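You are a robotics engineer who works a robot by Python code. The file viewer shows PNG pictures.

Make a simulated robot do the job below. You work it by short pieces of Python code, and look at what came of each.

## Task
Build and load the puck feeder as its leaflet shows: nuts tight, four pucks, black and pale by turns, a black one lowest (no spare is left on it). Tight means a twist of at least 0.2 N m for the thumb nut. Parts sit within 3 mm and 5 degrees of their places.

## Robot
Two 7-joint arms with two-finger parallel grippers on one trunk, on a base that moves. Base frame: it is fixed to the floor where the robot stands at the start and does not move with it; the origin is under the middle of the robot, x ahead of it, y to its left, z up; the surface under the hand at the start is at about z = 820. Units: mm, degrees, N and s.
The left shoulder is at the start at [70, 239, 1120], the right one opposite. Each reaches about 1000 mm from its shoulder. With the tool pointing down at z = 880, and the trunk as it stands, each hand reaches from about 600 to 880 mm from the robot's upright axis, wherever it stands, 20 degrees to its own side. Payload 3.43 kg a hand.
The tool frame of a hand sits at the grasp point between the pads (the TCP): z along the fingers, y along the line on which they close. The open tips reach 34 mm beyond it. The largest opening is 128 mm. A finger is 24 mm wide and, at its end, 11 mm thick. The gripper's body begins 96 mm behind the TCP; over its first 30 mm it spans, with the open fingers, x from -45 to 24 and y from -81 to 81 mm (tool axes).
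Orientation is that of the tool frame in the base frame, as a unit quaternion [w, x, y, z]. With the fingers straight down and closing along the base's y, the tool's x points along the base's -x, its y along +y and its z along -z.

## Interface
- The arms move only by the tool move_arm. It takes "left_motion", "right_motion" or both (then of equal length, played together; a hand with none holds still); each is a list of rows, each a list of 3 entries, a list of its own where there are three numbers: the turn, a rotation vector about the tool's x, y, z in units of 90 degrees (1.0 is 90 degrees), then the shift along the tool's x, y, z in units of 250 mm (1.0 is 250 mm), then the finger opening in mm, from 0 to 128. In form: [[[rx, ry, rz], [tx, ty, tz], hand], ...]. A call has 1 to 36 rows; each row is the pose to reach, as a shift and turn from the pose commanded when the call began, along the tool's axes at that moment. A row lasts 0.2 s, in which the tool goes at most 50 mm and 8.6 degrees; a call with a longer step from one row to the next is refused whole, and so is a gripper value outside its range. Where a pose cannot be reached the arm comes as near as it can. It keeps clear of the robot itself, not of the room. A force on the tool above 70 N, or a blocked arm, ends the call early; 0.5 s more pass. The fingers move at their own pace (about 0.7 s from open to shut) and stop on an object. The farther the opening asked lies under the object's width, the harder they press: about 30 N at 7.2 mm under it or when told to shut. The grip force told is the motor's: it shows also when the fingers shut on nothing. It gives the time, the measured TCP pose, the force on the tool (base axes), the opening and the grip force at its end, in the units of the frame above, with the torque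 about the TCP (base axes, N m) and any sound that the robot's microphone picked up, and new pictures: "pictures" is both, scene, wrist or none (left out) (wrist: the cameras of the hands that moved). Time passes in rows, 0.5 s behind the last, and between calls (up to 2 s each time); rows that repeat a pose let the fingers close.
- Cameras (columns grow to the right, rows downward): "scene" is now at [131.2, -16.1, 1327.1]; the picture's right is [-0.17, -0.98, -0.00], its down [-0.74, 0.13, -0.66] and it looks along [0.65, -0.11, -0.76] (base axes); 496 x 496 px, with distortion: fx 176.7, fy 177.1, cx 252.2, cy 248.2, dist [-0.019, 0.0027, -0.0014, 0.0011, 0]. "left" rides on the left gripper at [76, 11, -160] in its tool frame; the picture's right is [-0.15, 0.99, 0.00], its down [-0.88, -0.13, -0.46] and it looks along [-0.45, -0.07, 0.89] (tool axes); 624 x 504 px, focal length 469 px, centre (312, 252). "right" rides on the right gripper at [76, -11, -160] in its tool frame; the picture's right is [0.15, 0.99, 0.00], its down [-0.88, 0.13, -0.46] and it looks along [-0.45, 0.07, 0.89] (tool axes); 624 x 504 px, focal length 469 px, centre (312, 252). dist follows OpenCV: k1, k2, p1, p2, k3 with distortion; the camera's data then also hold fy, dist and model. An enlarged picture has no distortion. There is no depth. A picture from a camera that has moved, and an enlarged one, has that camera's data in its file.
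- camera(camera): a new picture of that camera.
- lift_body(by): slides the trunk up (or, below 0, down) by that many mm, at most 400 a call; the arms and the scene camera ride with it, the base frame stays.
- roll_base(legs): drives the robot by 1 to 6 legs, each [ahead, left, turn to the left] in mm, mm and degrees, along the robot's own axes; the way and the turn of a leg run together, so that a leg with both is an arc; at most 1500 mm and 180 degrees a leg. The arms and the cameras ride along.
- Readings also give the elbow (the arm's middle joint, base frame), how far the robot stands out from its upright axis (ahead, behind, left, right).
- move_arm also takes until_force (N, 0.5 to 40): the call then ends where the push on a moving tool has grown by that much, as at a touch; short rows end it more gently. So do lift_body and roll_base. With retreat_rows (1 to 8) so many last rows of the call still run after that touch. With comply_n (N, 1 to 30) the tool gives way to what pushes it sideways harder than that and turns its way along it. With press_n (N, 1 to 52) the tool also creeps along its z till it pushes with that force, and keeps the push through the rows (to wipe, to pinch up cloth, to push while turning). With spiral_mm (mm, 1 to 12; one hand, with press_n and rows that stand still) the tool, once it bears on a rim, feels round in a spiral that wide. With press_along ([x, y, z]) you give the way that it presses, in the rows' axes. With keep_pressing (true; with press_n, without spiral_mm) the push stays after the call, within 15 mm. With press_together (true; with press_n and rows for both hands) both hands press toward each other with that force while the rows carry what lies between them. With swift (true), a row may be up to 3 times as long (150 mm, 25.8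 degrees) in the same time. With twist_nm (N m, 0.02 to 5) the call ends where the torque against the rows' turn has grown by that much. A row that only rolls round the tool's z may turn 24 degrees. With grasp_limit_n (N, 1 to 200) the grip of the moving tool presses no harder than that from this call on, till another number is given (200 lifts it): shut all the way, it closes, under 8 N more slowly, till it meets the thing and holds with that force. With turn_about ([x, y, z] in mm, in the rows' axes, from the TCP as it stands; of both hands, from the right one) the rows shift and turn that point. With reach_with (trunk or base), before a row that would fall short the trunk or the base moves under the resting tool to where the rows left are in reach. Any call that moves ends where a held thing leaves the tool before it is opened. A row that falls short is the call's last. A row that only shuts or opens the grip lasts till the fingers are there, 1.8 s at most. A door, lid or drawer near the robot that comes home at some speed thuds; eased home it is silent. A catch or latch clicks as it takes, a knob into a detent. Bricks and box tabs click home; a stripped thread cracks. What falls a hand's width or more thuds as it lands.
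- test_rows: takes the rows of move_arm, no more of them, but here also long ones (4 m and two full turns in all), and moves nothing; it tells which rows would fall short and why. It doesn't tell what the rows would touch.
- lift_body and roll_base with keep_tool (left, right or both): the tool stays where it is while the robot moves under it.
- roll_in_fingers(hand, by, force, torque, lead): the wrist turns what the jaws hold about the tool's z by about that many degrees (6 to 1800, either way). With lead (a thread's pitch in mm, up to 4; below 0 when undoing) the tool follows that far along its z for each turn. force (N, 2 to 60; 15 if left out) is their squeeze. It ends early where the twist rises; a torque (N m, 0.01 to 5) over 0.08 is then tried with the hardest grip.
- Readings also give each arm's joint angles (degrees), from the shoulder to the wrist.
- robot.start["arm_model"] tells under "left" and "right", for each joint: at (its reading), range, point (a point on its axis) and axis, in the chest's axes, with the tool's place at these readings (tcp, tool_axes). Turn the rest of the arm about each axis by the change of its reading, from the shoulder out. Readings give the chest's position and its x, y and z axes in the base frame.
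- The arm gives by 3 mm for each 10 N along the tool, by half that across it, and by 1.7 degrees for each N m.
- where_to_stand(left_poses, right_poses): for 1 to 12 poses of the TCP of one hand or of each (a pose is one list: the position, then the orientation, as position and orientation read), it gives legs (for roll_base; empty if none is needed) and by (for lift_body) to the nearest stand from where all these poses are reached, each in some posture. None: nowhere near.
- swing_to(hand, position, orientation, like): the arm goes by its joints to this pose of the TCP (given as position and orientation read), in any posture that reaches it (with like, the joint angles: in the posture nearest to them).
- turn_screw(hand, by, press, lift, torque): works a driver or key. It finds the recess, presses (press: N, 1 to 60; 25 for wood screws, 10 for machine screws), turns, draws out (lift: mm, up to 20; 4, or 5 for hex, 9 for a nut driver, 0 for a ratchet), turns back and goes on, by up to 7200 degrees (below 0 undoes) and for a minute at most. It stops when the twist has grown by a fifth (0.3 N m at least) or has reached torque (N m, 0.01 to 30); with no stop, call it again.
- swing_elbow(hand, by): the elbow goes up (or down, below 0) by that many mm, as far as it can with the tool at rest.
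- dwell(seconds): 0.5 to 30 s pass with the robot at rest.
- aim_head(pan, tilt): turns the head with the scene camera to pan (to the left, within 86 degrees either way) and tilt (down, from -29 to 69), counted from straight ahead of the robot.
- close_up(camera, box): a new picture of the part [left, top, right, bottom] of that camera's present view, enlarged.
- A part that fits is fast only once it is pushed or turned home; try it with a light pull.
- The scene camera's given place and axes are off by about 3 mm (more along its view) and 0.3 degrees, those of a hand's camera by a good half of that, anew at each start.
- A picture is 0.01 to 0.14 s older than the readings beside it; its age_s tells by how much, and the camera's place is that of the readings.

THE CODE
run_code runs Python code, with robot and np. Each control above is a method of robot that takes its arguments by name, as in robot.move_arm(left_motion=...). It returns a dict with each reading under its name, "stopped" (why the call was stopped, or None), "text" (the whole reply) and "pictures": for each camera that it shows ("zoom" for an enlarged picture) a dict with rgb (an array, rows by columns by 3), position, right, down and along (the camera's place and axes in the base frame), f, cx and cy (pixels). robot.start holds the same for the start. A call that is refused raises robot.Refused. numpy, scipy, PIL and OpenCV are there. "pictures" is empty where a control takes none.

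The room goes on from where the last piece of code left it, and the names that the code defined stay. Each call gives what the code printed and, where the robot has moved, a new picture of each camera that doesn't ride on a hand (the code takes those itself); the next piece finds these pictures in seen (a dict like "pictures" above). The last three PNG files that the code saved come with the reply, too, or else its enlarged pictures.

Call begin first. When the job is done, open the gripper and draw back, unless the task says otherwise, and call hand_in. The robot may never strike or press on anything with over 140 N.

Request:
begin()

```text
The code runs in /workdir/runs/start0.
time: 0.0
left_position: [514.8, -87.9, 1115.0]
left_orientation: [-0.001, 0.0, 1.0, 0.001]
left_force: [0.0, -0.5, 0.0]
left_moment: [-0.03, -0.03, 0.0]
left_width: 127.6
left_gripper_force: 0.0
left_joint angles: [104.9, 3.3, -72.1, 88.9, -74.8, 108.3, -89.5]
left_elbow: [482.6, 232.0, 1239.2]
right_position: [403.6, -447.8, 1172.0]
right_orientation: [-0.001, 0.0, 1.0, 0.002]
right_force: [0.7, -1.7, 0.8]
right_moment: [-0.02, 0.01, 0.01]
right_width: 128.0
right_gripper_force: 0.1
right_joint angles: [3.1, 127.2, 15.0, 112.6, 130.9, -90.3, 26.7]
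right_elbow: [86.2, -577.7, 1386.6]
trunk travel left (down, up): [-600.0, 340.0]
robot x, y, heading: [-2.4, -2.5, -0.1]
stands out: [581.0, 299.0, 308.0, 666.0]
chest position: [4.0, -0.9, 1119.3]
chest axes: [[1.0, 0.0, -0.0032], [0.0, 1.0, 0.0019], [0.0032, -0.0019, 1.0]]
head pan, tilt: [-9.9, 48.9]
at 0 s; pictures: scene
```

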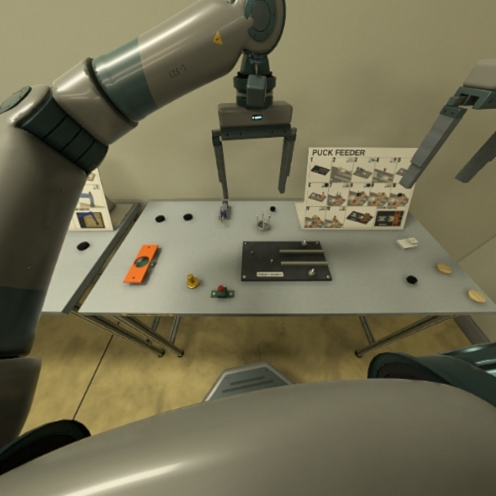

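```python
from PIL import Image
import json
def save(p,name):
    Image.fromarray(np.asarray(p['rgb']).astype(np.uint8)).save(name)
r=robot.close_up(camera='scene',box=[298,135,418,255-15])
print(r['text'])
p=r['pictures']['zoom']; print({k:v for k,v in p.items() if k!='rgb'},p['rgb'].shape)
save(p,'a.png')
r=robot.close_up(camera='scene',box=[110,185,250,325]); save(r['pictures']['zoom'],'b.png')
r=robot.close_up(camera='scene',box=[220,185,350,315]); save(r['pictures']['zoom'],'c.png')
print(robot.start.keys())
print(robot.start['arm_model'])
```

```text
4.05 times; it has an f, cx and cy of its own
{'position': array([ 131.2,  -16.1, 1327.1]), 'right': array([-0.1724, -0.985 , -0.0013]), 'down': array([-0.7439,  0.1311, -0.6553]), 'along': array([ 0.6457, -0.112 , -0.7554]), 'f': 715.3, 'cx': -185.5, 'cy': 495.9, 'age_s': 0.038} (496, 496, 3)
dict_keys(['stopped', 'text', 'time', 'left_position', 'left_orientation', 'left_force', 'left_moment', 'left_width', 'left_gripper_force', 'left_joint angles', 'left_elbow', 'right_position', 'right_orientation', 'right_force', 'right_moment', 'right_width', 'right_gripper_force', 'right_joint angles', 'right_elbow', 'trunk travel left (down, up)', 'robot x, y, heading', 'stands out', 'chest position', 'chest axes', 'head pan, tilt', 'pictures', 'arm_model'])
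{'left': {'at': [104.87, 3.26, -72.1, 88.95, -74.84, 108.34, -89.51], 'range': [[-66.0, 170.0], [-23.0, 147.0], [-147.0, 147.0], [2.0, 144.0], [-164.0, 164.0], [-115.0, 115.0], [-172.0, 172.0]], 'point': [[66.4, 165.5, 0.3], [66.4, 241.6, 0.1], [190.3, 249.0, 33.4], [478.5, 235.2, 121.3], [508.9, 135.5, 163.8], [506.7, -81.5, 236.4], [507.0, -81.7, 181.4]], 'axis': [[0.0, -1.0, 0.0019], [-0.2597, 0.0019, 0.9657], [-0.9641, -0.0574, -0.2591], [0.264, -0.3086, -0.9138], [0.0098, 0.9482, -0.3174], [0.9999, -0.0085, 0.0055], [-0.0055, 0.0029, 1.0]], 'slides': [False, False, False, False, False, False, False], 'tcp': [508.0, -82.2, 0.4], 'tool_axes': [[-1.0, -0.0001, -0.0055], [-0.0001, 1.0, -0.0029], [0.0055, -0.0029, -1.0]]}, 'right': {'at': [3.14, 127.18, 14.95, 112.65, 130.95, -90.26, 26.74], 'range': [[-66.0, 170.0], [-23.0, 147.0], [-147.0, 147.0], [2.0, 144.0], [-164.0, 164.0], [-115.0, 115.0], [-172.0, 172.0]], 'point': [[66.4, -161.1, 0.9], [66.4, -237.3, 1.0], [61.9, -339.5, 78.8], [82.4, -573.0, 268.7], [189.5, -546.5, 291.0], [393.8, -443.3, 292.8], [394.1, -443.4, 237.8]], 'axis': [[0.0, -1.0, 0.0019], [-0.9983, -0.0001, -0.0581], [-0.0351, -0.7956, 0.6048], [-0.3022, 0.5853, 0.7524], [0.8926, 0.4507, 0.008], [0.4507, -0.8927, 0.0044], [0.0051, -0.0024, -1.0]], 'slides': [False, False, False, False, False, False, False], 'tcp': [395.0, -443.8, 56.8], 'tool_axes': [[-1.0, -0.0008, -0.0051], [-0.0008, 1.0, -0.0024], [0.0051, -0.0024, -1.0]]}}
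at 0 s; pictures: a.png, b.png, c.png
```

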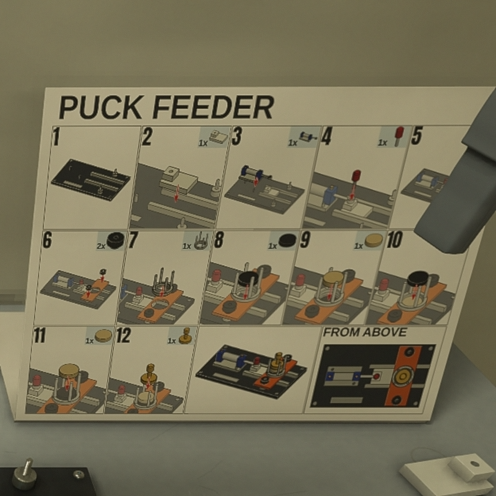

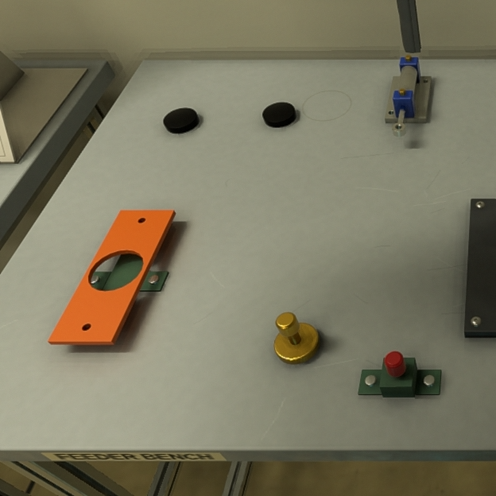

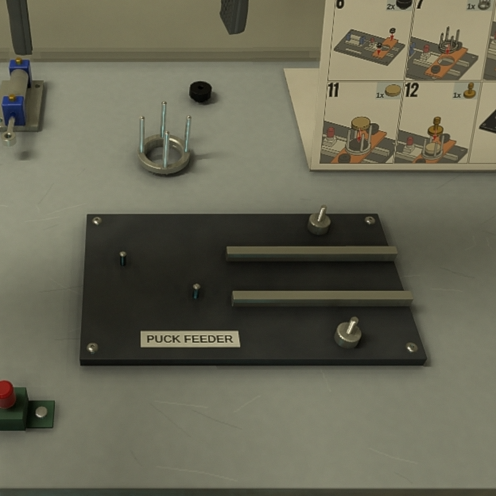

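```python
r=robot.camera(camera='left'); print(r['text']); save(r['pictures']['left'],'a.png')
r=robot.camera(camera='right'); print(r['text']); save(r['pictures']['right'],'b.png')
r=robot.close_up(camera='scene',box=[376,205,496,325]); save(r['pictures']['zoom'],'c.png')
print({k:v for k,v in robot.start['pictures']['scene'].items() if k!='rgb'})
```

```text
taken
taken
{'position': array([ 131.2,  -16.1, 1327.1]), 'right': array([-0.1724, -0.985 , -0.0013]), 'down': array([-0.7439,  0.1311, -0.6553]), 'along': array([ 0.6457, -0.112 , -0.7554]), 'f': 176.7, 'cx': 252.2, 'cy': 248.2, 'fy': 177.1, 'dist': array([-0.019 ,  0.0027, -0.0014,  0.0011,  0.    ]), 'model': 'radial', 'age_s': 0.038}
at 0 s; pictures: a.png, b.png, c.png
```

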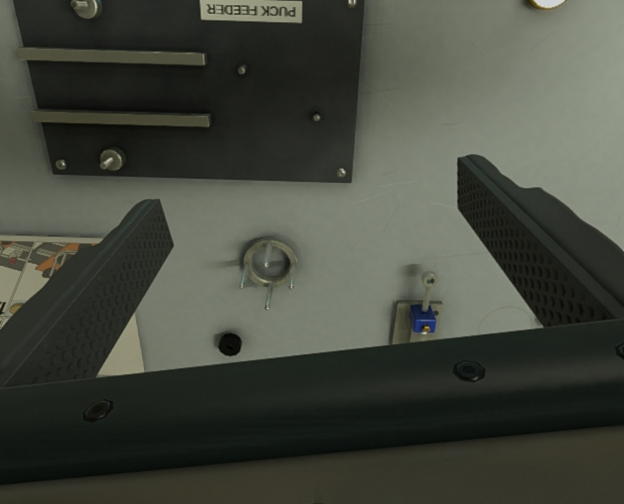

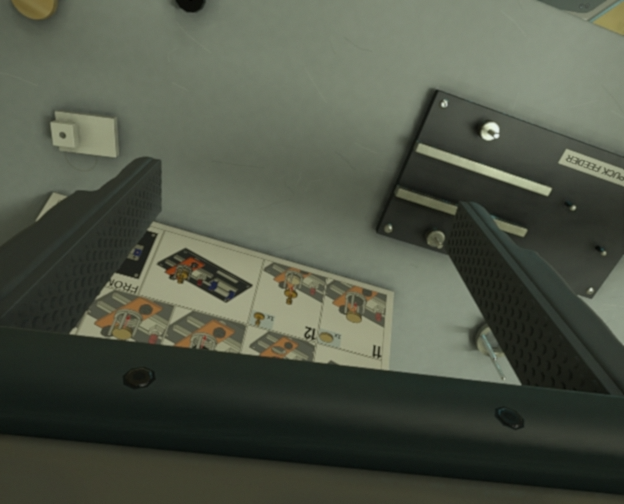

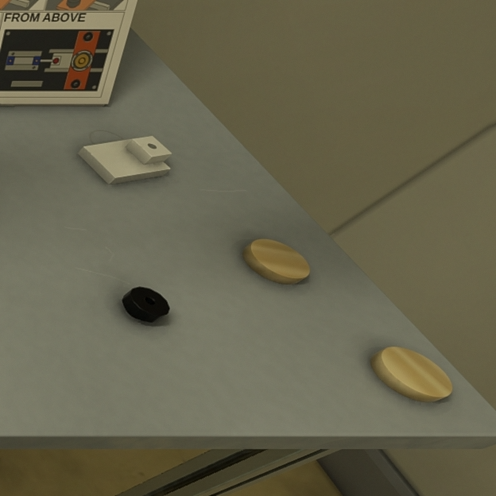

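```python
from scipy.spatial.transform import Rotation as Rot, Slerp
import cv2
np.set_printoptions(precision=2,suppress=True)
S=dict(robot.start)
def upd(r):
    for k,v in r.items():
        if k not in('pictures',): S[k]=v
    return r
def q2R(q): return Rot.from_quat([q[1],q[2],q[3],q[0]]).as_matrix()
def R2q(R):
    x,y,z,w=Rot.from_matrix(R).as_quat(); return [w,x,y,z]
def pose(h): return np.array(S[h+'_position'],float),q2R(S[h+'_orientation'])
def ray(p,u,v):
    if 'dist' in p:
        K=np.array([[p['f'],0,p['cx']],[0,p.get('fy',p['f']),p['cy']],[0,0,1]])
        x,y=cv2.undistortPoints(np.array([[[u,v]]],float),K,np.array(p['dist'],float))[0,0]
    else:
        x,y=(u-p['cx'])/p['f'],(v-p['cy'])/p['f']
    d=np.array(p['along'])+x*np.array(p['right'])+y*np.array(p['down'])
    return np.array(p['position'],float),d/np.linalg.norm(d)
def onz(p,u,v,z):
    o,d=ray(p,u,v); return o+d*(z-o[2])/d[2]
def proj(p,X):
    X=np.atleast_2d(X)-np.array(p['position'])
    z=X@np.array(p['along']); 
    return np.squeeze(np.stack([p['cx']+p['f']*(X@np.array(p['right']))/z,p['cy']+p['f']*(X@np.array(p['down']))/z],-1))
def tri(obs):
    A=np.zeros((3,3));b=np.zeros(3);rs=[]
    for p,u,v in obs:
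        o,d=ray(p,u,v);M=np.eye(3)-np.outer(d,d);A+=M;b+=M@o;rs.append((o,M))
    X=np.linalg.solve(A,b)
    return X,np.array([np.linalg.norm(M@(X-o)) for o,M in rs])
sc0=robot.start['pictures']['scene']
for n,(u,v) in dict(leafL=(304,229),leafR=(404,229),plNL=(242,281),plNR=(332,281),plFR=(321,241),plFL=(243,241),bridge=(142,264),weight=(193,283),pin=(222,293),cyl=(225,213),cage=(264,226),nut1=(272,209),nut2=(411,280),slider=(407,243),pale1=(443,269),pale2=(476,296),bl1=(160,218),bl2=(187,217),tNL=(78,313),tNR=(495,314),tFL=(148,202)).items():
    print(n,onz(sc0,u,v,820))
```

```text
leafL [ 631.63 -323.51  820.  ]
leafR [ 557.98 -741.71  820.  ]
plNL [430.57 -33.85 820.  ]
plNR [ 378.97 -324.45  820.  ]
plFR [ 554.35 -364.7   820.  ]
plFL [607.84 -62.05 820.  ]
bridge [559.13 307.95 820.  ]
weight [450.45 124.63 820.  ]
pin [398.89  33.54 820.  ]
cyl [796.81  -4.93 820.  ]
cage [ 679.   -162.33  820.  ]
nut1 [ 788.24 -224.88  820.  ]
nut2 [ 335.23 -585.23  820.  ]
slider [ 484.72 -694.87  820.  ]
pale1 [ 353.36 -729.72  820.  ]
pale2 [ 247.32 -744.77  820.  ]
bl1 [812.75 286.22 820.  ]
bl2 [798.28 166.16 820.  ]
tNL [405.06 455.94 820.  ]
tNR [ 189.85 -744.2   820.  ]
tFL [952.32 366.55 820.  ]
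at 0 s; pictures: none, as the robot has not moved
```

```python
CMD={}   # commanded opening
CMD['left_w']=128; CMD['right_w']=128
def rows_to(h,P,R,w=None,step=40,astep=7,n=None,hold=0,start=None):
    p0,R0=pose(h) if start is None else start
    if w is None: w=CMD[h+'_w']
    d=R0.T@(np.array(P,float)-p0); rv=Rot.from_matrix(R0.T@R).as_rotvec()
    if n is None: n=max(1,int(np.ceil(np.linalg.norm(d)/step)),int(np.ceil(np.degrees(np.linalg.norm(rv))/astep)))
    rows=[[list(np.degrees(rv)*(i/n)/90),list(d*(i/n)/250),float(w)] for i in range(1,n+1)]
    rows+= [rows[-1]]*hold
    return rows
def brief(h,r=None):
    p,R=pose(h)
    print(h,'p',p,'z',R[:,2].round(3),'yaw',round(np.degrees(np.arctan2(-R[1,0],-R[0,0])),2),'F',S[h+'_force'],'M',S[h+'_moment'],'w',S[h+'_width'],'g',S[h+'_gripper_force'],'stop',S.get('stopped'))
def mv(h,rows,quiet=False,**kw):
    r=robot.move_arm(**{h+'_motion':rows},**kw); upd(r); CMD[h+'_w']=rows[-1][2]
    if not quiet: brief(h)
    for k in r:
        if 'sound' in k or 'heard' in k: print(k,r[k])
    return r
def go(h,P,R=None,w=None,step=40,astep=7,n=None,hold=0,quiet=False,**kw):
    if R is None: R=pose(h)[1]
    rows=rows_to(h,P,R,w,step,astep,n,hold)
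    assert len(rows)<=36,len(rows)
    return mv(h,rows,quiet=quiet,**kw)
def Rdown(yaw=0,pitch=0,roll=0):
    # yaw about base z; pitch>0 tilts fingers forward (towards the yawed +x); roll about yawed x
    R0=np.array([[-1,0,0],[0,1,0],[0,0,-1.]])
    return Rot.from_euler('z',yaw,degrees=True).as_matrix()@Rot.from_euler('y',-pitch,degrees=True).as_matrix()@Rot.from_euler('x',roll,degrees=True).as_matrix()@R0
def test(h,P,R,w=None):
    r=robot.test_rows(**{h+'_motion':rows_to(h,P,R,w)}); print(r['text']); return r
def cam(c,name=None,rot=False):
    p=robot.camera(camera=c)['pictures'][c]
    if name:
        a=np.asarray(p['rgb']); Image.fromarray((a[::-1,::-1] if rot else a).astype(np.uint8)).save(name)
    return p
def zoom(c,box,name=None,rot=False):
    p=robot.close_up(camera=c,box=[int(round(b)) for b in box])['pictures']['zoom']
    if name:
        a=np.asarray(p['rgb']); Image.fromarray((a[::-1,::-1] if rot else a).astype(np.uint8)).save(name)
    return p
R=Rdown(-18.6,40); print(R[:,2])
test('right',[430,-500,1080],R)
```

```text
[ 0.61 -0.21 -0.77]
every row is in reach
at 0 s; pictures: scene
```

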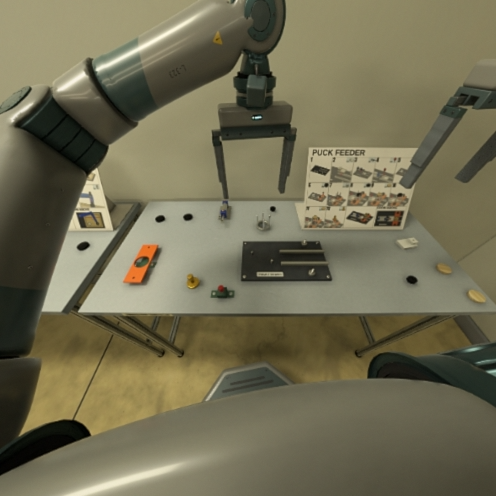

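```python
go('right',[400,-490,1085],Rdown(-18.6,45))
pr=cam('right','a.png',rot=True)
```

```text
right p [ 398.4 -485.5 1096.5] z [ 0.61 -0.19 -0.77] yaw -15.9 F [-0.1, 0.5, -0.6] M [-0.01, -0.01, -0.02] w 128.0 g 0.0 stop None
at 3 s; pictures: scene, a.png
```

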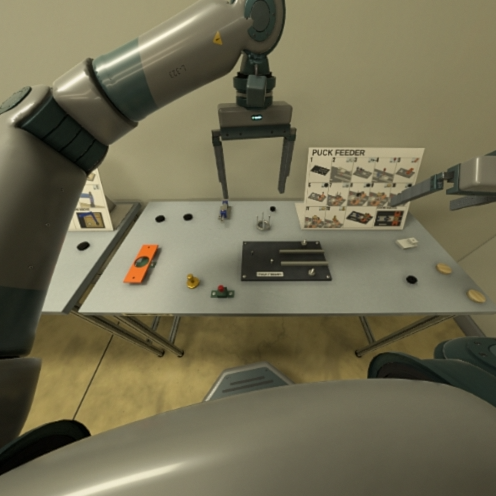

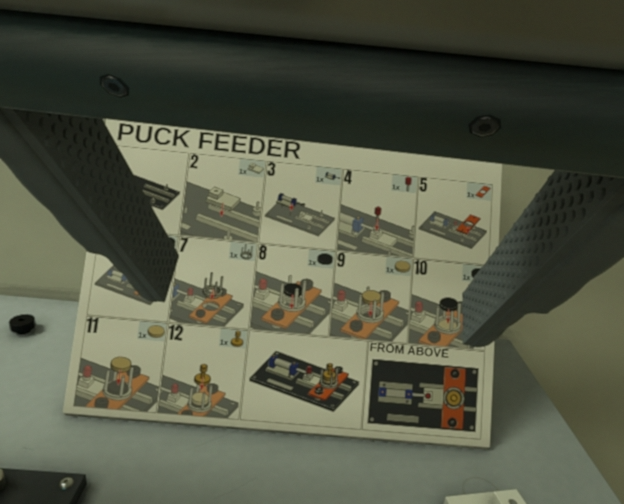

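```python
print(S['text'])
def zr(c,box,name):
    l,t,r_,b=box
    return zoom(c,[624-r_,504-b,624-l,504-t],name,rot=True)
zr('right',[175,145,345,255],'a.png')
zr('right',[330,160,500,270],'b.png')
zr('right',[355,335,495,445],'c.png')
```

```text
time: 2.7
left_position: [514.7, -87.7, 1115.0]
left_orientation: [-0.001, 0.0, 1.0, 0.001]
left_force: [-0.4, 0.3, 0.3]
left_moment: [-0.03, 0.05, -0.02]
left_width: 127.6
left_gripper_force: 0.1
left_joint angles: [104.8, 3.3, -72.1, 88.8, -74.8, 108.4, -89.6]
left_elbow: [482.6, 232.0, 1239.2]
right_position: [398.4, -485.5, 1096.5]
right_orientation: [0.335, 0.133, 0.931, -0.055]
right_force: [-0.1, 0.5, -0.6]
right_moment: [-0.01, -0.01, -0.02]
right_width: 128.0
right_gripper_force: 0.0
right_joint angles: [44.2, 114.3, -21.0, 144.0, 85.3, -70.4, 63.1]
right_elbow: [-23.9, -635.0, 1260.7]
right hand out of reach, approached as far as the arm can: row 7 (row 7: joint 4 at its end (1 is at the shoulder); short by 11.0 mm and 5.0 degrees)
right joints allow a turn about the tool's z of: [110.0, -240.0]
trunk travel left (down, up): [-600.0, 340.0]
robot x, y, heading: [-2.4, -2.5, -0.1]
stands out: [580.0, 299.0, 308.0, 724.0]
chest position: [2.4, -2.2, 1119.4]
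chest axes: [[1.0, 0.0, -0.0027], [0.0, 1.0, 0.002], [0.0027, -0.002, 1.0]]
head pan, tilt: [-9.9, 48.9]
at 3 s; pictures: a.png, b.png, c.png
```

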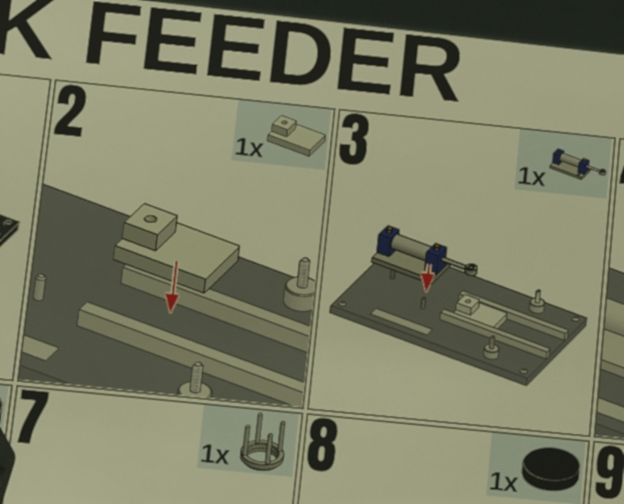

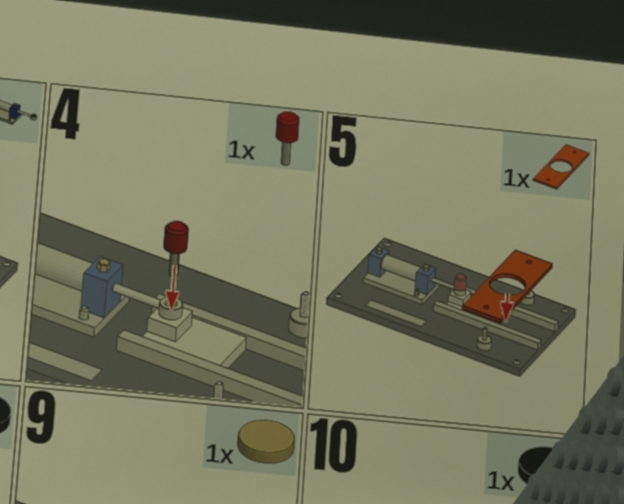

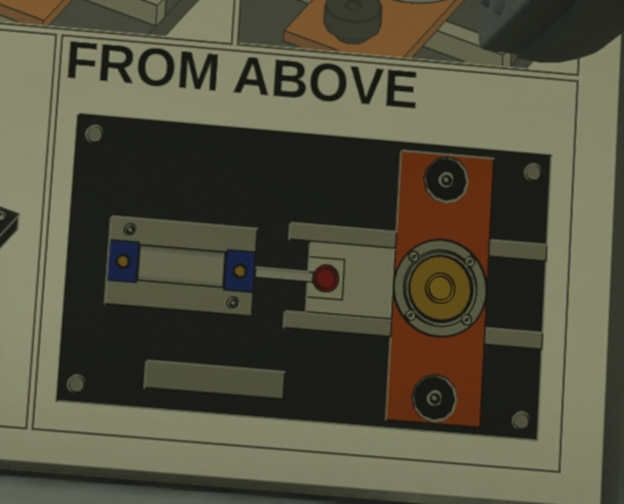

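```python
zr('right',[165,232,335,342],'a.png')
zr('right',[70,315,250,425],'b.png')
zr('right',[240,330,370,430],'c.png')
```

```text
at 3 s; pictures: a.png, b.png, c.png
```

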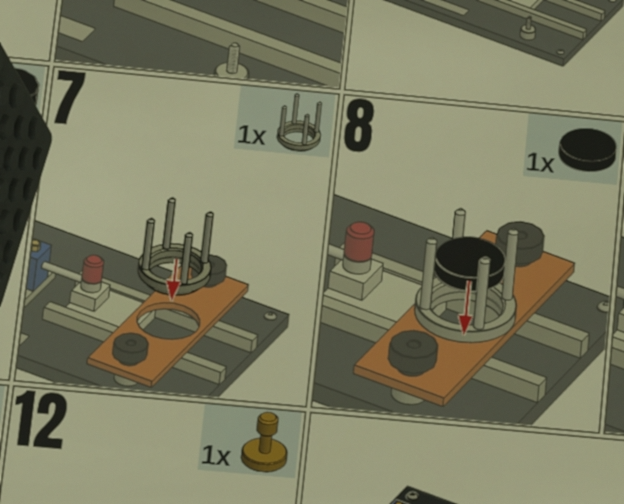

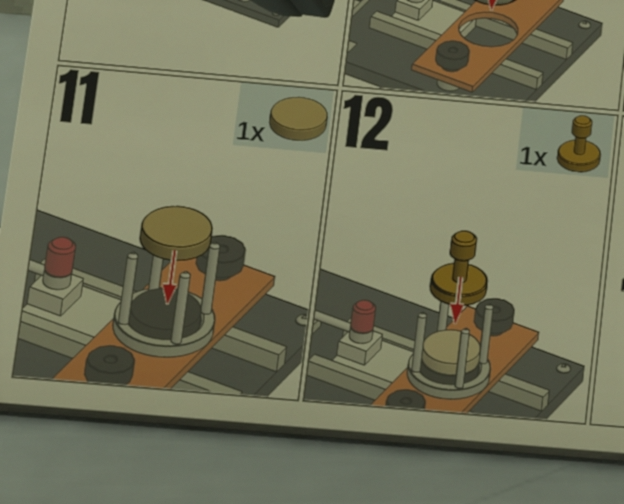

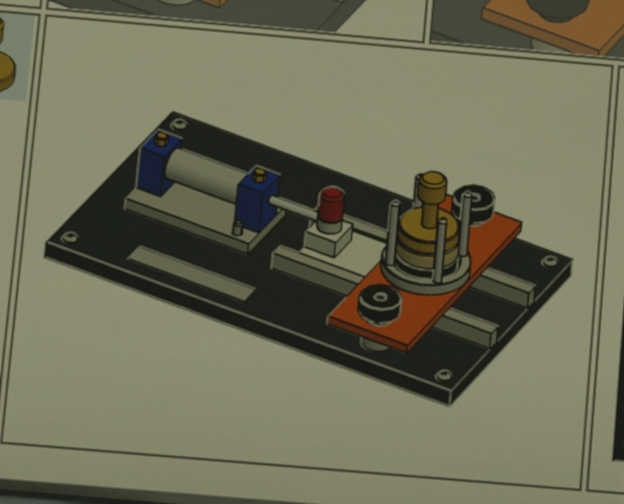

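```python
zoom('scene',[300,150,360,210],'a.png')
zr('right',[325,245,495,355],'b.png')
zr('right',[410,360,490,440],'c.png')
```

```text
at 3 s; pictures: a.png, b.png, c.png
```

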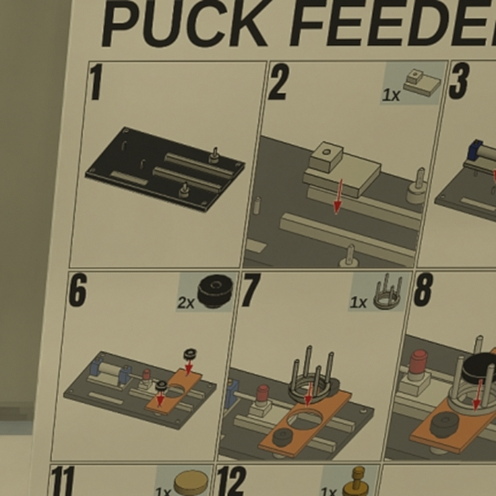

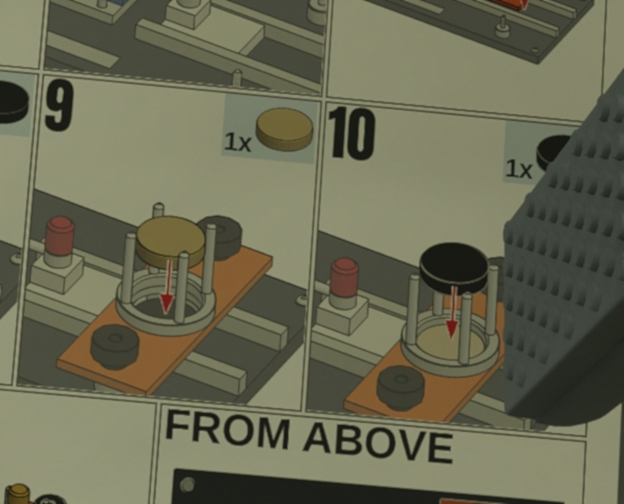

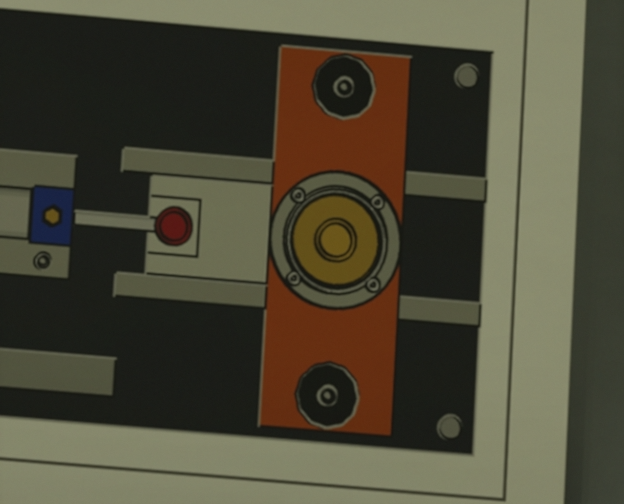

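```python
pl=cam('left'); pr=cam('right')
CT={}
for h,p in(('left',pl),('right',pr)):
    P,R=pose(h)
    CT[h]=(R.T@(p['position']-P),R.T@np.stack([p['right'],p['down'],p['along']],1))
    print(CT[h][0],CT[h][1].round(4).tolist(),p['f'],p['cx'],p['cy'])
def lookpose(h,X,R,dist=300,uv=(312,150)):
    c,A=CT[h]; d=A@np.array([(uv[0]-312)/469,(uv[1]-252)/469,1]); d/=np.linalg.norm(d)
    return np.array(X,float)-R@(c+d*dist)
r=upd(robot.lift_body(by=120)); brief('left'); brief('right'); print(S['chest position'])
for X in [(485,-695,820),(335,-585,820),(300,-740,820)]:
    R=Rdown(-30); P=lookpose('right',X,R,320); print(P); test('right',P,R)
```

```text
[  75.92   11.62 -160.43] [[-0.1468, -0.8801, -0.4516], [0.9891, -0.1306, -0.067], [-0.0, -0.4565, 0.8897]] 468.8 312.0 252.0
[  76.69  -12.59 -160.77] [[0.1448, -0.88, -0.4524], [0.9894, 0.1283, 0.0671], [-0.0011, -0.4574, 0.8893]] 468.8 312.0 252.0
left p [ 516.   -86.9 1235.8] z [-0.  0. -1.] yaw 0.0 F [0.1, 0.1, 0.3] M [-0.02, -0.03, -0.03] w 127.6 g 0.0 stop None
right p [ 398.6 -484.8 1214.7] z [ 0.61 -0.2  -0.77] yaw -16.02 F [-0.4, 0.1, -0.4] M [-0.01, 0.01, 0.03] w 128.0 g 0.1 stop None
[3.9, -1.5, 1238.4]
[ 480.88 -692.25  968.4 ]
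every row is in reach
[ 330.88 -582.25  968.4 ]
every row is in reach
[ 295.88 -737.25  968.4 ]
every row is in reach
at 5 s; pictures: scene
```

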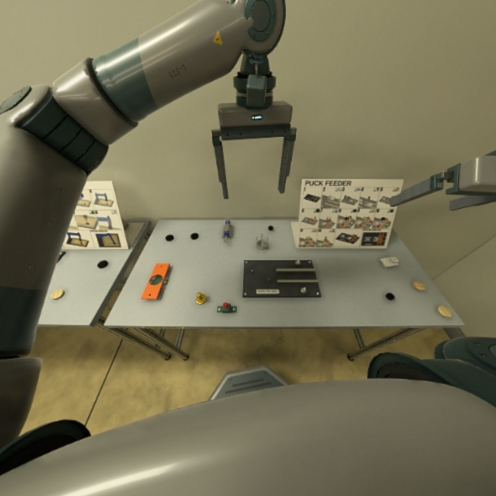

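```python
r=robot.camera(camera='right'); print([k for k in r])
go('right',[380,-620,1120],Rdown(-15))
R=Rdown(-15); P=lookpose('right',(485,-695,825),R,330,uv=(312,120)); print(P)
go('right',P,R)
p1=cam('right','a.png',rot=True)
def zat(c,p,X,half=60,name=None,rot=True):
    u,v=proj(p,X); hw=half; hh=half*(504/624 if c!='scene' else 1)
    W,H=(624,504) if c!='scene' else (496,496)
    u=min(max(u,hw),W-hw); v=min(max(v,hh),H-hh)
    return zoom(c,[u-hw,v-hh,u+hw,v+hh],name,rot=rot)
z1=zat('right',p1,(485,-695,825),80,'b.png',rot=False)
```

```text
['stopped', 'text', 'taken', 'pictures']
right p [ 378.2 -620.1 1122.1] z [ 0.  0. -1.] yaw -14.93 F [-0.7, -0.3, -0.6] M [-0.02, -0.02, 0.02] w 128.0 g 0.0 stop None
[ 496.95 -695.37  987.6 ]
right p [ 499.3 -696.4  985.1] z [ 0. -0. -1.] yaw -14.93 F [-0.4, 0.3, -0.2] M [0.0, -0.01, 0.01] w 128.0 g 0.0 stop None
at 9 s; pictures: scene, a.png, b.png
```

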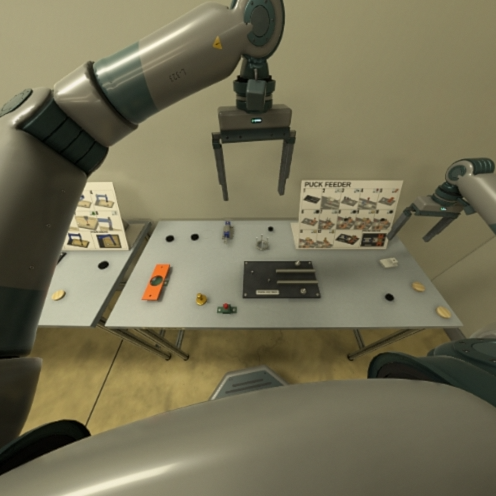

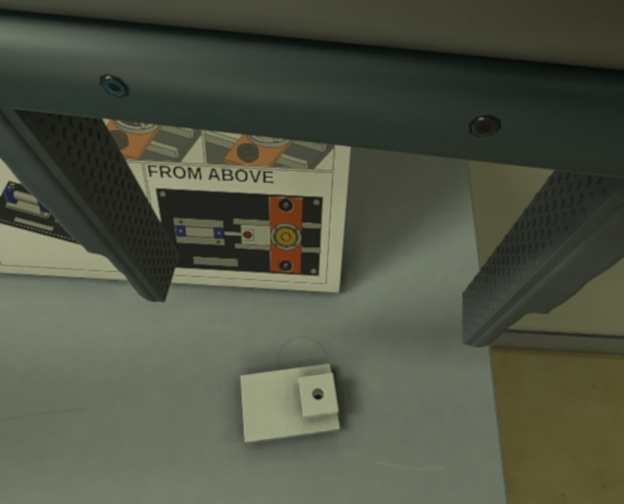

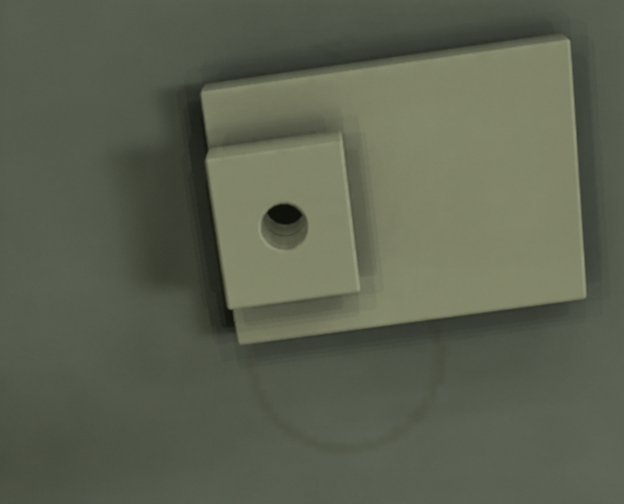

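```python
for i in range(3):
    r=upd(robot.dwell(seconds=0.6)); brief('right'); print(S['right_orientation'],S['chest position'])
    p=cam('right'); P,R=pose('right'); print(R.T@(p['position']-P), p['position'],p['along'],p['age_s'])
print(p1['position'],z1['position'])
print(r['text'])
```

```text
right p [ 498.2 -698.1  983.4] z [ 0. -0. -1.] yaw -15.06 F [0.0, -0.9, -0.1] M [-0.01, 0.0, 0.0] w 128.0 g 0.0 stop None
[0.001, 0.131, 0.991, -0.002] [4.4, -3.0, 1245.8]
[  75.49  -10.67 -162.05] [ 422.3 -688.1 1145.3] [ 0.45 -0.06 -0.89] 0.046
right p [ 498.2 -698.2  983.4] z [ 0. -0. -1.] yaw -15.06 F [-0.3, 0.8, -0.1] M [-0.02, 0.03, -0.01] w 128.0 g 0.0 stop None
[0.001, 0.131, 0.991, -0.002] [4.4, -3.0, 1245.8]
[  75.51  -10.57 -162.05] [ 422.3 -688.1 1145.3] [ 0.45 -0.06 -0.89] 0.046
right p [ 498.2 -698.2  983.5] z [ 0. -0. -1.] yaw -15.06 F [-0.6, -0.7, -0.6] M [-0.01, 0.03, -0.02] w 128.0 g 0.0 stop None
[0.001, 0.131, 0.991, -0.002] [4.4, -3.0, 1245.8]
[  75.51  -10.57 -161.95] [ 422.3 -688.1 1145.3] [ 0.45 -0.06 -0.89] 0.046
[ 423.2 -687.7 1144.2] [ 423.2 -687.7 1144.2]
time: 10.7
left_position: [515.7, -87.2, 1236.0]
left_orientation: [-0.001, 0.0, 1.0, 0.001]
left_force: [-0.6, 0.8, -0.1]
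left_mean force: [0.05, 0.22, -0.02]
left_moment: [0.01, -0.02, 0.0]
left_width: 127.6
left_gripper_force: 0.0
left_joint angles: [104.5, 3.5, -72.3, 89.5, -75.0, 108.1, -89.3]
left_elbow: [481.9, 234.0, 1362.3]
right_position: [498.2, -698.2, 983.5]
right_orientation: [0.001, 0.131, 0.991, -0.002]
right_force: [-0.6, -0.7, -0.6]
right_mean force: [-0.04, -0.3, 0.24]
right_moment: [-0.01, 0.03, -0.02]
right_width: 128.0
right_gripper_force: 0.0
right_joint angles: [32.1, 72.7, -15.6, 82.4, 72.2, -104.8, 12.1]
right_elbow: [169.7, -647.3, 1146.5]
trunk travel left (down, up): [-725.0, 215.0]
robot x, y, heading: [-2.4, -2.5, -0.1]
stands out: [582.0, 299.0, 307.0, 779.0]
chest position: [4.4, -3.0, 1245.8]
chest axes: [[1.0, 0.0, -0.0036], [0.0, 1.0, 0.0026], [0.0036, -0.0026, 1.0]]
head pan, tilt: [-9.9, 48.9]
at 11 s; pictures: scene
```

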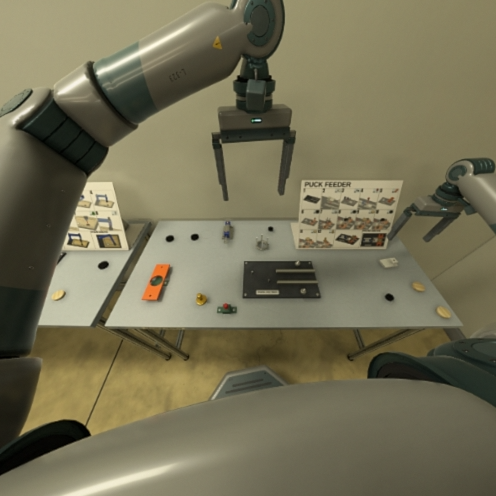

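```python
EST={}
def sync(h): EST[h]=pose(h)
sync('left'); sync('right')
def mv(h,rows,quiet=False,blend=0.3,**kw):
    p0,R0=EST[h]
    r=robot.move_arm(**{h+'_motion':rows},**kw); upd(r); CMD[h+'_w']=rows[-1][2]
    last=rows[-1]
    p1=p0+R0@(np.array(last[1])*250); R1=R0@Rot.from_rotvec(np.radians(np.array(last[0])*90)).as_matrix()
    pm,Rm=pose(h)
    odd=[k for k in r if k not in STDK]
    for k in odd:
        if 'allow a turn' not in k: print('  >>',k,':',r[k])
    if r['stopped'] or any(k in kw for k in('press_n','comply_n','turn_about')) or any('reach' in k for k in odd) or np.linalg.norm(pm-p1)>8:
        EST[h]=(pm,Rm)
    else:
        dr=Rot.from_matrix(R1.T@Rm).as_rotvec()
        EST[h]=(p1+blend*(pm-p1),R1@Rot.from_rotvec(blend*dr).as_matrix())
    if not quiet: brief(h)
    return r
STDK=set(robot.start.keys())|{'left_mean force','right_mean force'}
def go(h,P,R=None,w=None,step=40,astep=7,n=None,hold=1,quiet=False,**kw):
    if R is None: R=EST[h][1]
    rows=rows_to(h,P,R,w,step,astep,n,hold,start=EST[h])
    assert len(rows)<=36,len(rows)
    return mv(h,rows,quiet=quiet,**kw)
def rel(h,d,dyaw=0,**kw):
    p,R=EST[h]; kw.setdefault('blend',0.0)
    return go(h,p+np.array(d,float),Rot.from_euler('z',dyaw,degrees=True).as_matrix()@R,**kw)
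R=Rdown(-30); P=lookpose('right',(335,-660,825),R,380,uv=(312,120)); print(P)
go('right',P,R)
p2=cam('right','a.png',rot=True)
z2=zat('right',p2,(335,-585,825),52,'b.png',rot=False)
z3=zat('right',p2,(310,-735,825),130,'c.png',rot=False)
```

```text
[ 337.17 -659.82 1036.6 ]
right p [ 339.8 -658.2 1039.7] z [ 0.  0. -1.] yaw -30.02 F [-0.4, 0.9, -0.1] M [-0.02, 0.03, -0.01] w 128.0 g 0.0 stop None
at 12 s; pictures: scene, a.png, b.png, c.png
```

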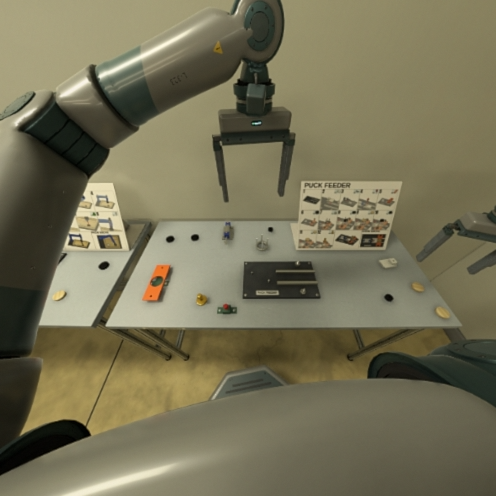

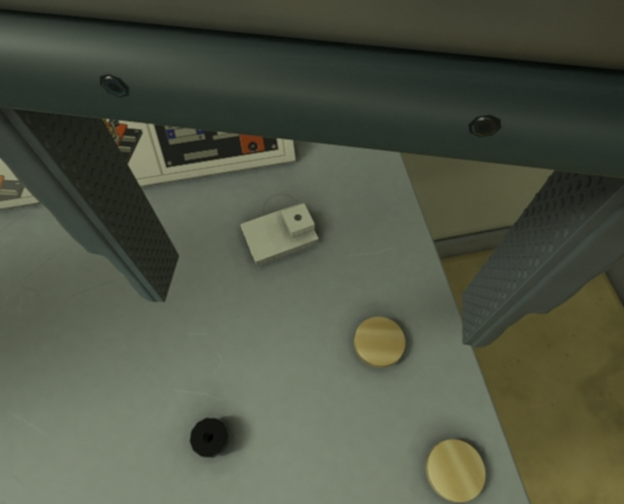

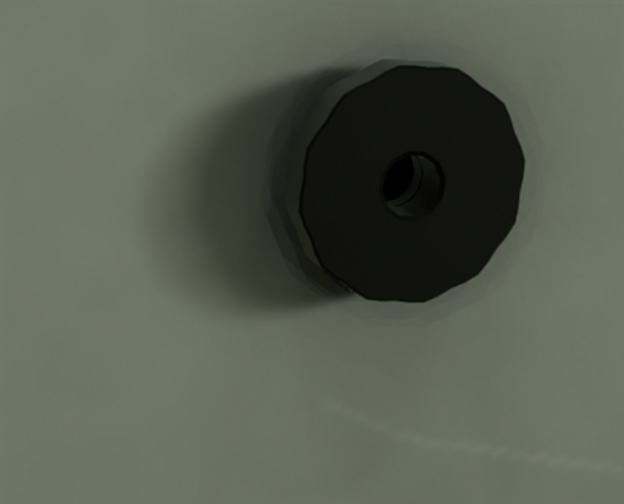

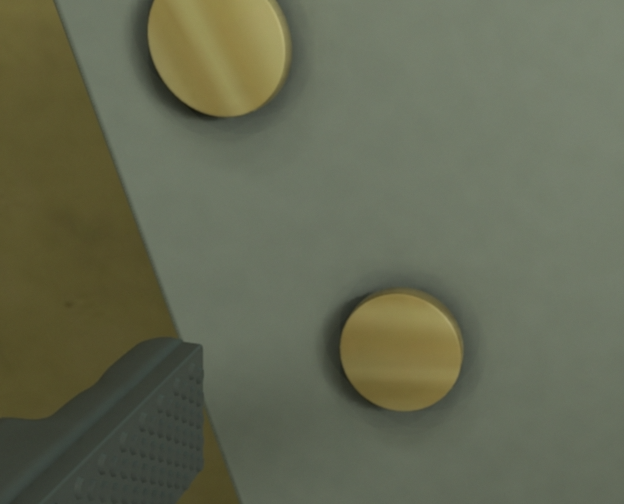

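```python
DB={'r1':p1,'rz1':z1,'r2':p2,'rz2':z2,'rz3':z3}
z4=zat('right',p2,(485,-695,830),52,'c.png',rot=False); DB['rz4']=z4
go('right',[340,-620,1120],Rdown(-20))
R=Rdown(-18.6); P=lookpose('left',(493,-196,835),R,400,uv=(312,130)); print(P); test('left',P,R)
go('left',P,R,hold=3)
DB['l1']=cam('left','a.png')
```

```text
right p [ 342.3 -618.5 1122.4] z [-0.  0. -1.] yaw -20.04 F [-1.2, 0.3, -1.0] M [0.01, -0.01, 0.02] w 128.0 g 0.1 stop None
[ 483.63 -191.63 1064.97]
every row is in reach
left p [ 481.8 -190.8 1066.6] z [-0. -0. -1.] yaw -18.42 F [0.1, -0.2, -0.6] M [0.0, -0.02, 0.02] w 127.6 g 0.0 stop None
at 17 s; pictures: scene, c.png, a.png
```

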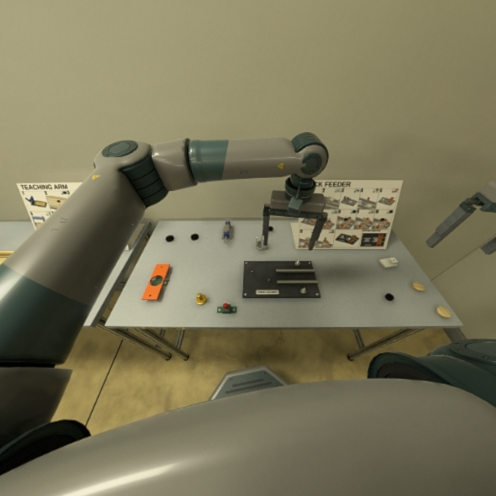

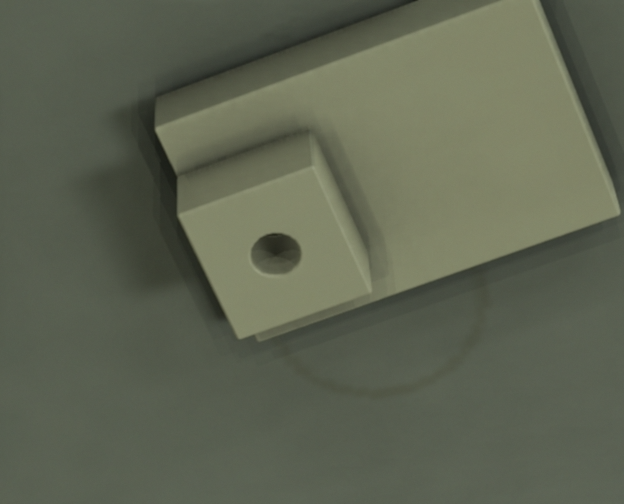

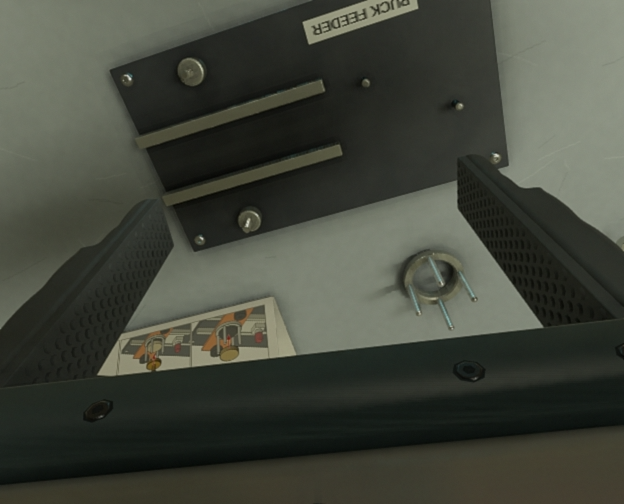

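```python
TH=-10.0
def UV(th=None):
    a=np.radians(TH if th is None else th); return np.array([np.cos(a),np.sin(a),0]),np.array([-np.sin(a),np.cos(a),0])
def rect(p,C,half=12,N=300,th=None):
    U,V=UV(th); s=2*half/N
    jj,ii=np.meshgrid(np.arange(N),np.arange(N))
    X=np.array(C,float)+((N/2-ii)*s)[...,None]*U+((N/2-jj)*s)[...,None]*V
    uv=proj(p,X.reshape(-1,3)).reshape(N,N,2).astype(np.float32)-0.5
    return cv2.remap(np.asarray(p['rgb']).astype(np.uint8),uv[...,0],uv[...,1],cv2.INTER_CUBIC)
def zfor(c,p,C,half):
    U,V=UV(); pts=np.array([np.array(C)+a*half*U+b*half*V for a in(-1,1) for b in(-1,1)])
    uv=proj(p,pts); ext=(uv.max(0)-uv.min(0))/2
    hw=max(52 if c!='scene' else 42,ext[0],ext[1]*(624/504 if c!='scene' else 1))
    return zat(c,p,C,min(hw,300))
LAB=onz(DB['l1'],360,18,830); print(LAB)
CAL={'left':[],'right':[]}
def calview(h,yaw,dist,pitch=0,uv=(312,150)):
    R=Rdown(yaw,pitch); P=lookpose(h,LAB,R,dist,uv)
    t=robot.test_rows(**{h+'_motion':rows_to(h,P,R,start=EST[h])})['text']
    if 'every row' not in t: print(yaw,dist,t); return
    go(h,P,R,hold=3)
    p=cam(h); z=zfor(h,p,LAB,45); CAL[h].append(dict(p=p,z=z,pose=pose(h),est=EST[h]))
for a in [(0,300),(-40,300),(-80,300),(-40,380,0,(312,230))]: calview('left',*a)
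Image.fromarray(np.hstack([rect(c['z'],LAB,45,300) for c in CAL['left']])).save('a.png')
print(S['text'])
```

```text
[ 433.43 -126.66  830.  ]
left p [ 431.1 -127.5  959.5] z [ 0.01 -0.   -1.  ] yaw -0.23 F [-0.6, 0.5, -0.3] M [-0.02, -0.02, 0.02] w 127.6 g 0.0 stop None
left p [ 433.5 -125.6  959.2] z [-0.  0. -1.] yaw -39.88 F [-0.7, 0.8, -0.5] M [0.01, 0.04, 0.0] w 127.6 g 0.0 stop None
left p [ 431.9 -124.6  959.4] z [-0.  0. -1.] yaw -79.86 F [0.4, 0.1, 0.0] M [0.05, 0.01, 0.01] w 127.6 g 0.0 stop None
left p [ 380.2  -65.3 1013.5] z [ 0.01 -0.01 -1.  ] yaw -40.13 F [1.0, 0.1, 0.7] M [-0.02, 0.02, 0.01] w 127.6 g 0.1 stop None
time: 24.2
left_position: [380.2, -65.3, 1013.5]
left_orientation: [0.004, 0.343, 0.939, -0.002]
left_force: [1.0, 0.1, 0.7]
left_mean force: [-0.6, 0.23, 0.27]
left_moment: [-0.02, 0.02, 0.01]
left_width: 127.6
left_gripper_force: 0.1
left_joint angles: [95.0, 6.2, -93.0, 123.3, -87.9, 85.0, -103.1]
left_elbow: [500.6, 254.7, 1280.2]
right_position: [342.5, -619.1, 1123.4]
right_orientation: [-0.001, 0.175, 0.985, 0.001]
right_force: [0.3, 0.0, -0.8]
right_mean force: [-0.08, -0.16, 0.11]
right_moment: [0.04, 0.02, -0.03]
right_width: 128.0
right_gripper_force: 0.1
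right_joint angles: [27.0, 119.0, -33.9, 113.8, 112.4, -76.8, 26.4]
right_elbow: [5.8, -623.3, 1429.3]
left joints allow a turn about the tool's z of: [60.0, -270.0]
trunk travel left (down, up): [-725.0, 215.0]
robot x, y, heading: [-2.4, -2.5, -0.1]
stands out: [575.0, 299.0, 323.0, 708.0]
chest position: [4.3, -3.4, 1243.2]
chest axes: [[1.0, 0.0, -0.0028], [0.0, 1.0, 0.0024], [0.0028, -0.0024, 1.0]]
head pan, tilt: [-9.9, 48.9]
at 24 s; pictures: scene, a.png
```

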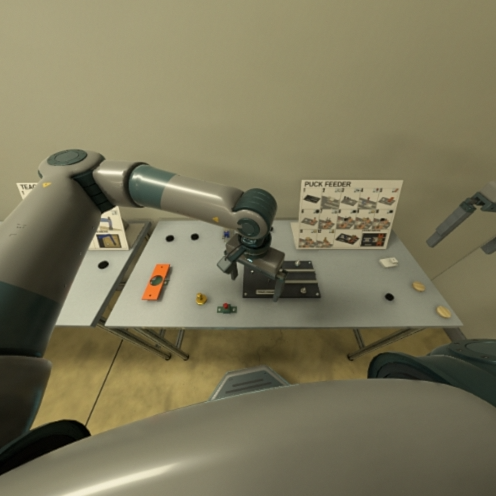

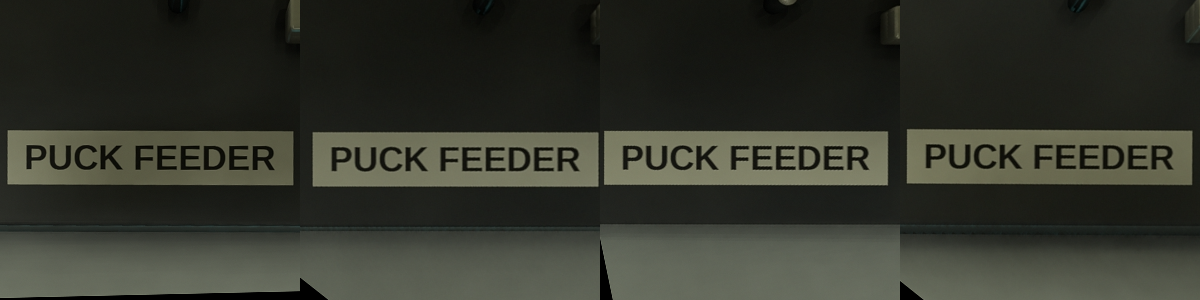

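```python
for a in [(-120,280),(-160,280),(-195,280),(-195,340,0,(312,240)),(-150,270,0,(312,220)),(-100,260,0,(312,80)),(-60,260,-15,(312,180)),(-15,270,15,(312,100)),(20,270,0,(312,200)),(-5,250,0,(312,150))]: calview('left',*a)
def label_corners(z):
    N=1100; half=55; im=rect(z,LAB,half,N); g=cv2.GaussianBlur(im.astype(np.float32).sum(2),(0,0),1.5)
    s=2*half/N
    # search band
    cy=N//2+25
    prof=g[cy-130:cy+130, N//2-300:N//2+300]
    thr=(np.percentile(prof,10)+np.percentile(prof,80))/2
    m=(g>thr).astype(np.uint8); m[:cy-150]=0; m[cy+150:]=0
    cs,_=cv2.findContours(m,cv2.RETR_EXTERNAL,cv2.CHAIN_APPROX_NONE); c=max(cs,key=cv2.contourArea)[:,0,:].astype(float)
    x0,x1,y0,y1=c[:,0].min(),c[:,0].max(),c[:,1].min(),c[:,1].max()
    def fit(sel,ax): 
        q=c[sel]; return np.polyfit(q[:,ax],q[:,1-ax],1)
    mx=(c[:,0]>x0+30)&(c[:,0]<x1-30); my=(c[:,1]>y0+25)&(c[:,1]<y1-25); ym=(y0+y1)/2; xm=(x0+x1)/2
    T=fit(mx&(c[:,1]<ym),0);B=fit(mx&(c[:,1]>ym),0);L=fit(my&(c[:,0]<xm),1);Rr=fit(my&(c[:,0]>xm),1)
    out=[];U,V=UV()
    for hl in(T,B):
        for vl in(L,Rr):
            y=(hl[0]*vl[1]+hl[1])/(1-hl[0]*vl[0]); x=vl[0]*y+vl[1]
            out.append(LAB+(N/2-y)*s*U+(N/2-x)*s*V)
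    return np.array(out)
for c in CAL['left']:
    X=label_corners(c['z']); c['uv']=proj(c['z'],X); d=X[0]+X[2]-X[1]-X[3]
    print(X.mean(0),round(np.linalg.norm(d)/2,2),round(np.linalg.norm(X[0]+X[1]-X[2]-X[3])/2,2),round(np.degrees(np.arctan2(-d[0],d[1])),2))
Image.fromarray(np.vstack([np.hstack([rect(c['z'],LAB,55,200)[60:150] for c in CAL['left'][i:i+4]]) for i in range(0,len(CAL['left'])-3,4)])).save('a.png')
```

```text
-120 280 left hand would fall short: row 10, 11, 12 (row 10: joint 7 at its end (1 is at the shoulder); short by 7.0 mm and 5.0 degrees; another posture of the arm reaches the last pose; with reach_with the robot looks for a place from which the rows are in reach)
-160 280 left hand would fall short: row 11, 12, 13, 14, 15, 16, 17, 18 (row 11: joint 7 at its end (1 is at the shoulder); short by 8.0 mm and 9.0 degrees; another posture of the arm reaches the last pose; with reach_with the robot looks for a place from which the rows are in reach)
-195 280 left hand would fall short: row 11, 12, 13, 14, 15, 16, 17, 18, 19, 20, 21, 22, 23 (row 11: joint 7 at its end (1 is at the shoulder); short by 6.0 mm and 9.0 degrees; another posture of the arm reaches the last pose; with reach_with the robot looks for a place from which the rows are in reach)
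-195 340 left hand would fall short: row 10, 11, 12, 13, 14, 15, 16, 17, 18, 19, 20, 21, 22, 23 (row 10: joint 7 at its end (1 is at the shoulder); short by 7.0 mm and 7.0 degrees; another posture of the arm reaches the last pose; with reach_with the robot looks for a place from which the rows are in reach)
-150 270 left hand would fall short: row 10, 11, 12, 13, 14, 15, 16 (row 10: joint 7 at its end (1 is at the shoulder); short by 9.0 mm and 7.0 degrees; another posture of the arm reaches the last pose; with reach_with the robot looks for a place from which the rows are in reach)
left p [ 417.3 -169.5  928.1] z [-0.  0. -1.] yaw -100.07 F [0.1, 0.3, 0.2] M [-0.01, 0.01, -0.03] w 127.6 g 0.0 stop None
left p [ 443.4 -139.5  914.5] z [-0.13  0.23 -0.97] yaw -59.89 F [0.3, 0.1, -0.3] M [-0.02, 0.0, -0.01] w 127.6 g 0.2 stop None
left p [ 438.1 -133.2  941.6] z [ 0.25 -0.07 -0.97] yaw -15.29 F [-0.4, -0.2, 0.4] M [0.0, 0.01, 0.02] w 127.6 g 0.1 stop None
left p [ 414.2 -130.2  921.7] z [ 0.  0. -1.] yaw 20.04 F [-0.5, 0.2, 0.6] M [0.01, -0.02, 0.02] w 127.6 g 0.1 stop None
left p [ 445.5 -130.7  912.2] z [-0.  0. -1.] yaw -5.04 F [-0.7, 0.7, -0.3] M [0.0, 0.03, 0.02] w 127.6 g 0.0 stop None
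[ 431.26 -126.2   830.  ] 85.76 16.19 -10.2
[ 430.5  -127.71  830.  ] 85.68 16.2 -10.0
[ 431.4  -124.94  830.  ] 85.09 16.08 -10.1
[ 431.54 -126.03  830.  ] 85.57 16.2 -10.3
[ 430.32 -129.2   830.  ] 76.53 15.85 -9.86
[ 431.09 -126.3   830.  ] 85.67 16.2 -10.22
[ 430.65 -127.19  830.  ] 85.35 16.11 -10.13
[ 432.12 -126.99  830.  ] 85.5 16.12 -10.1
[ 432.27 -127.51  830.  ] 85.72 16.12 -10.1
at 35 s; pictures: scene, a.png
```

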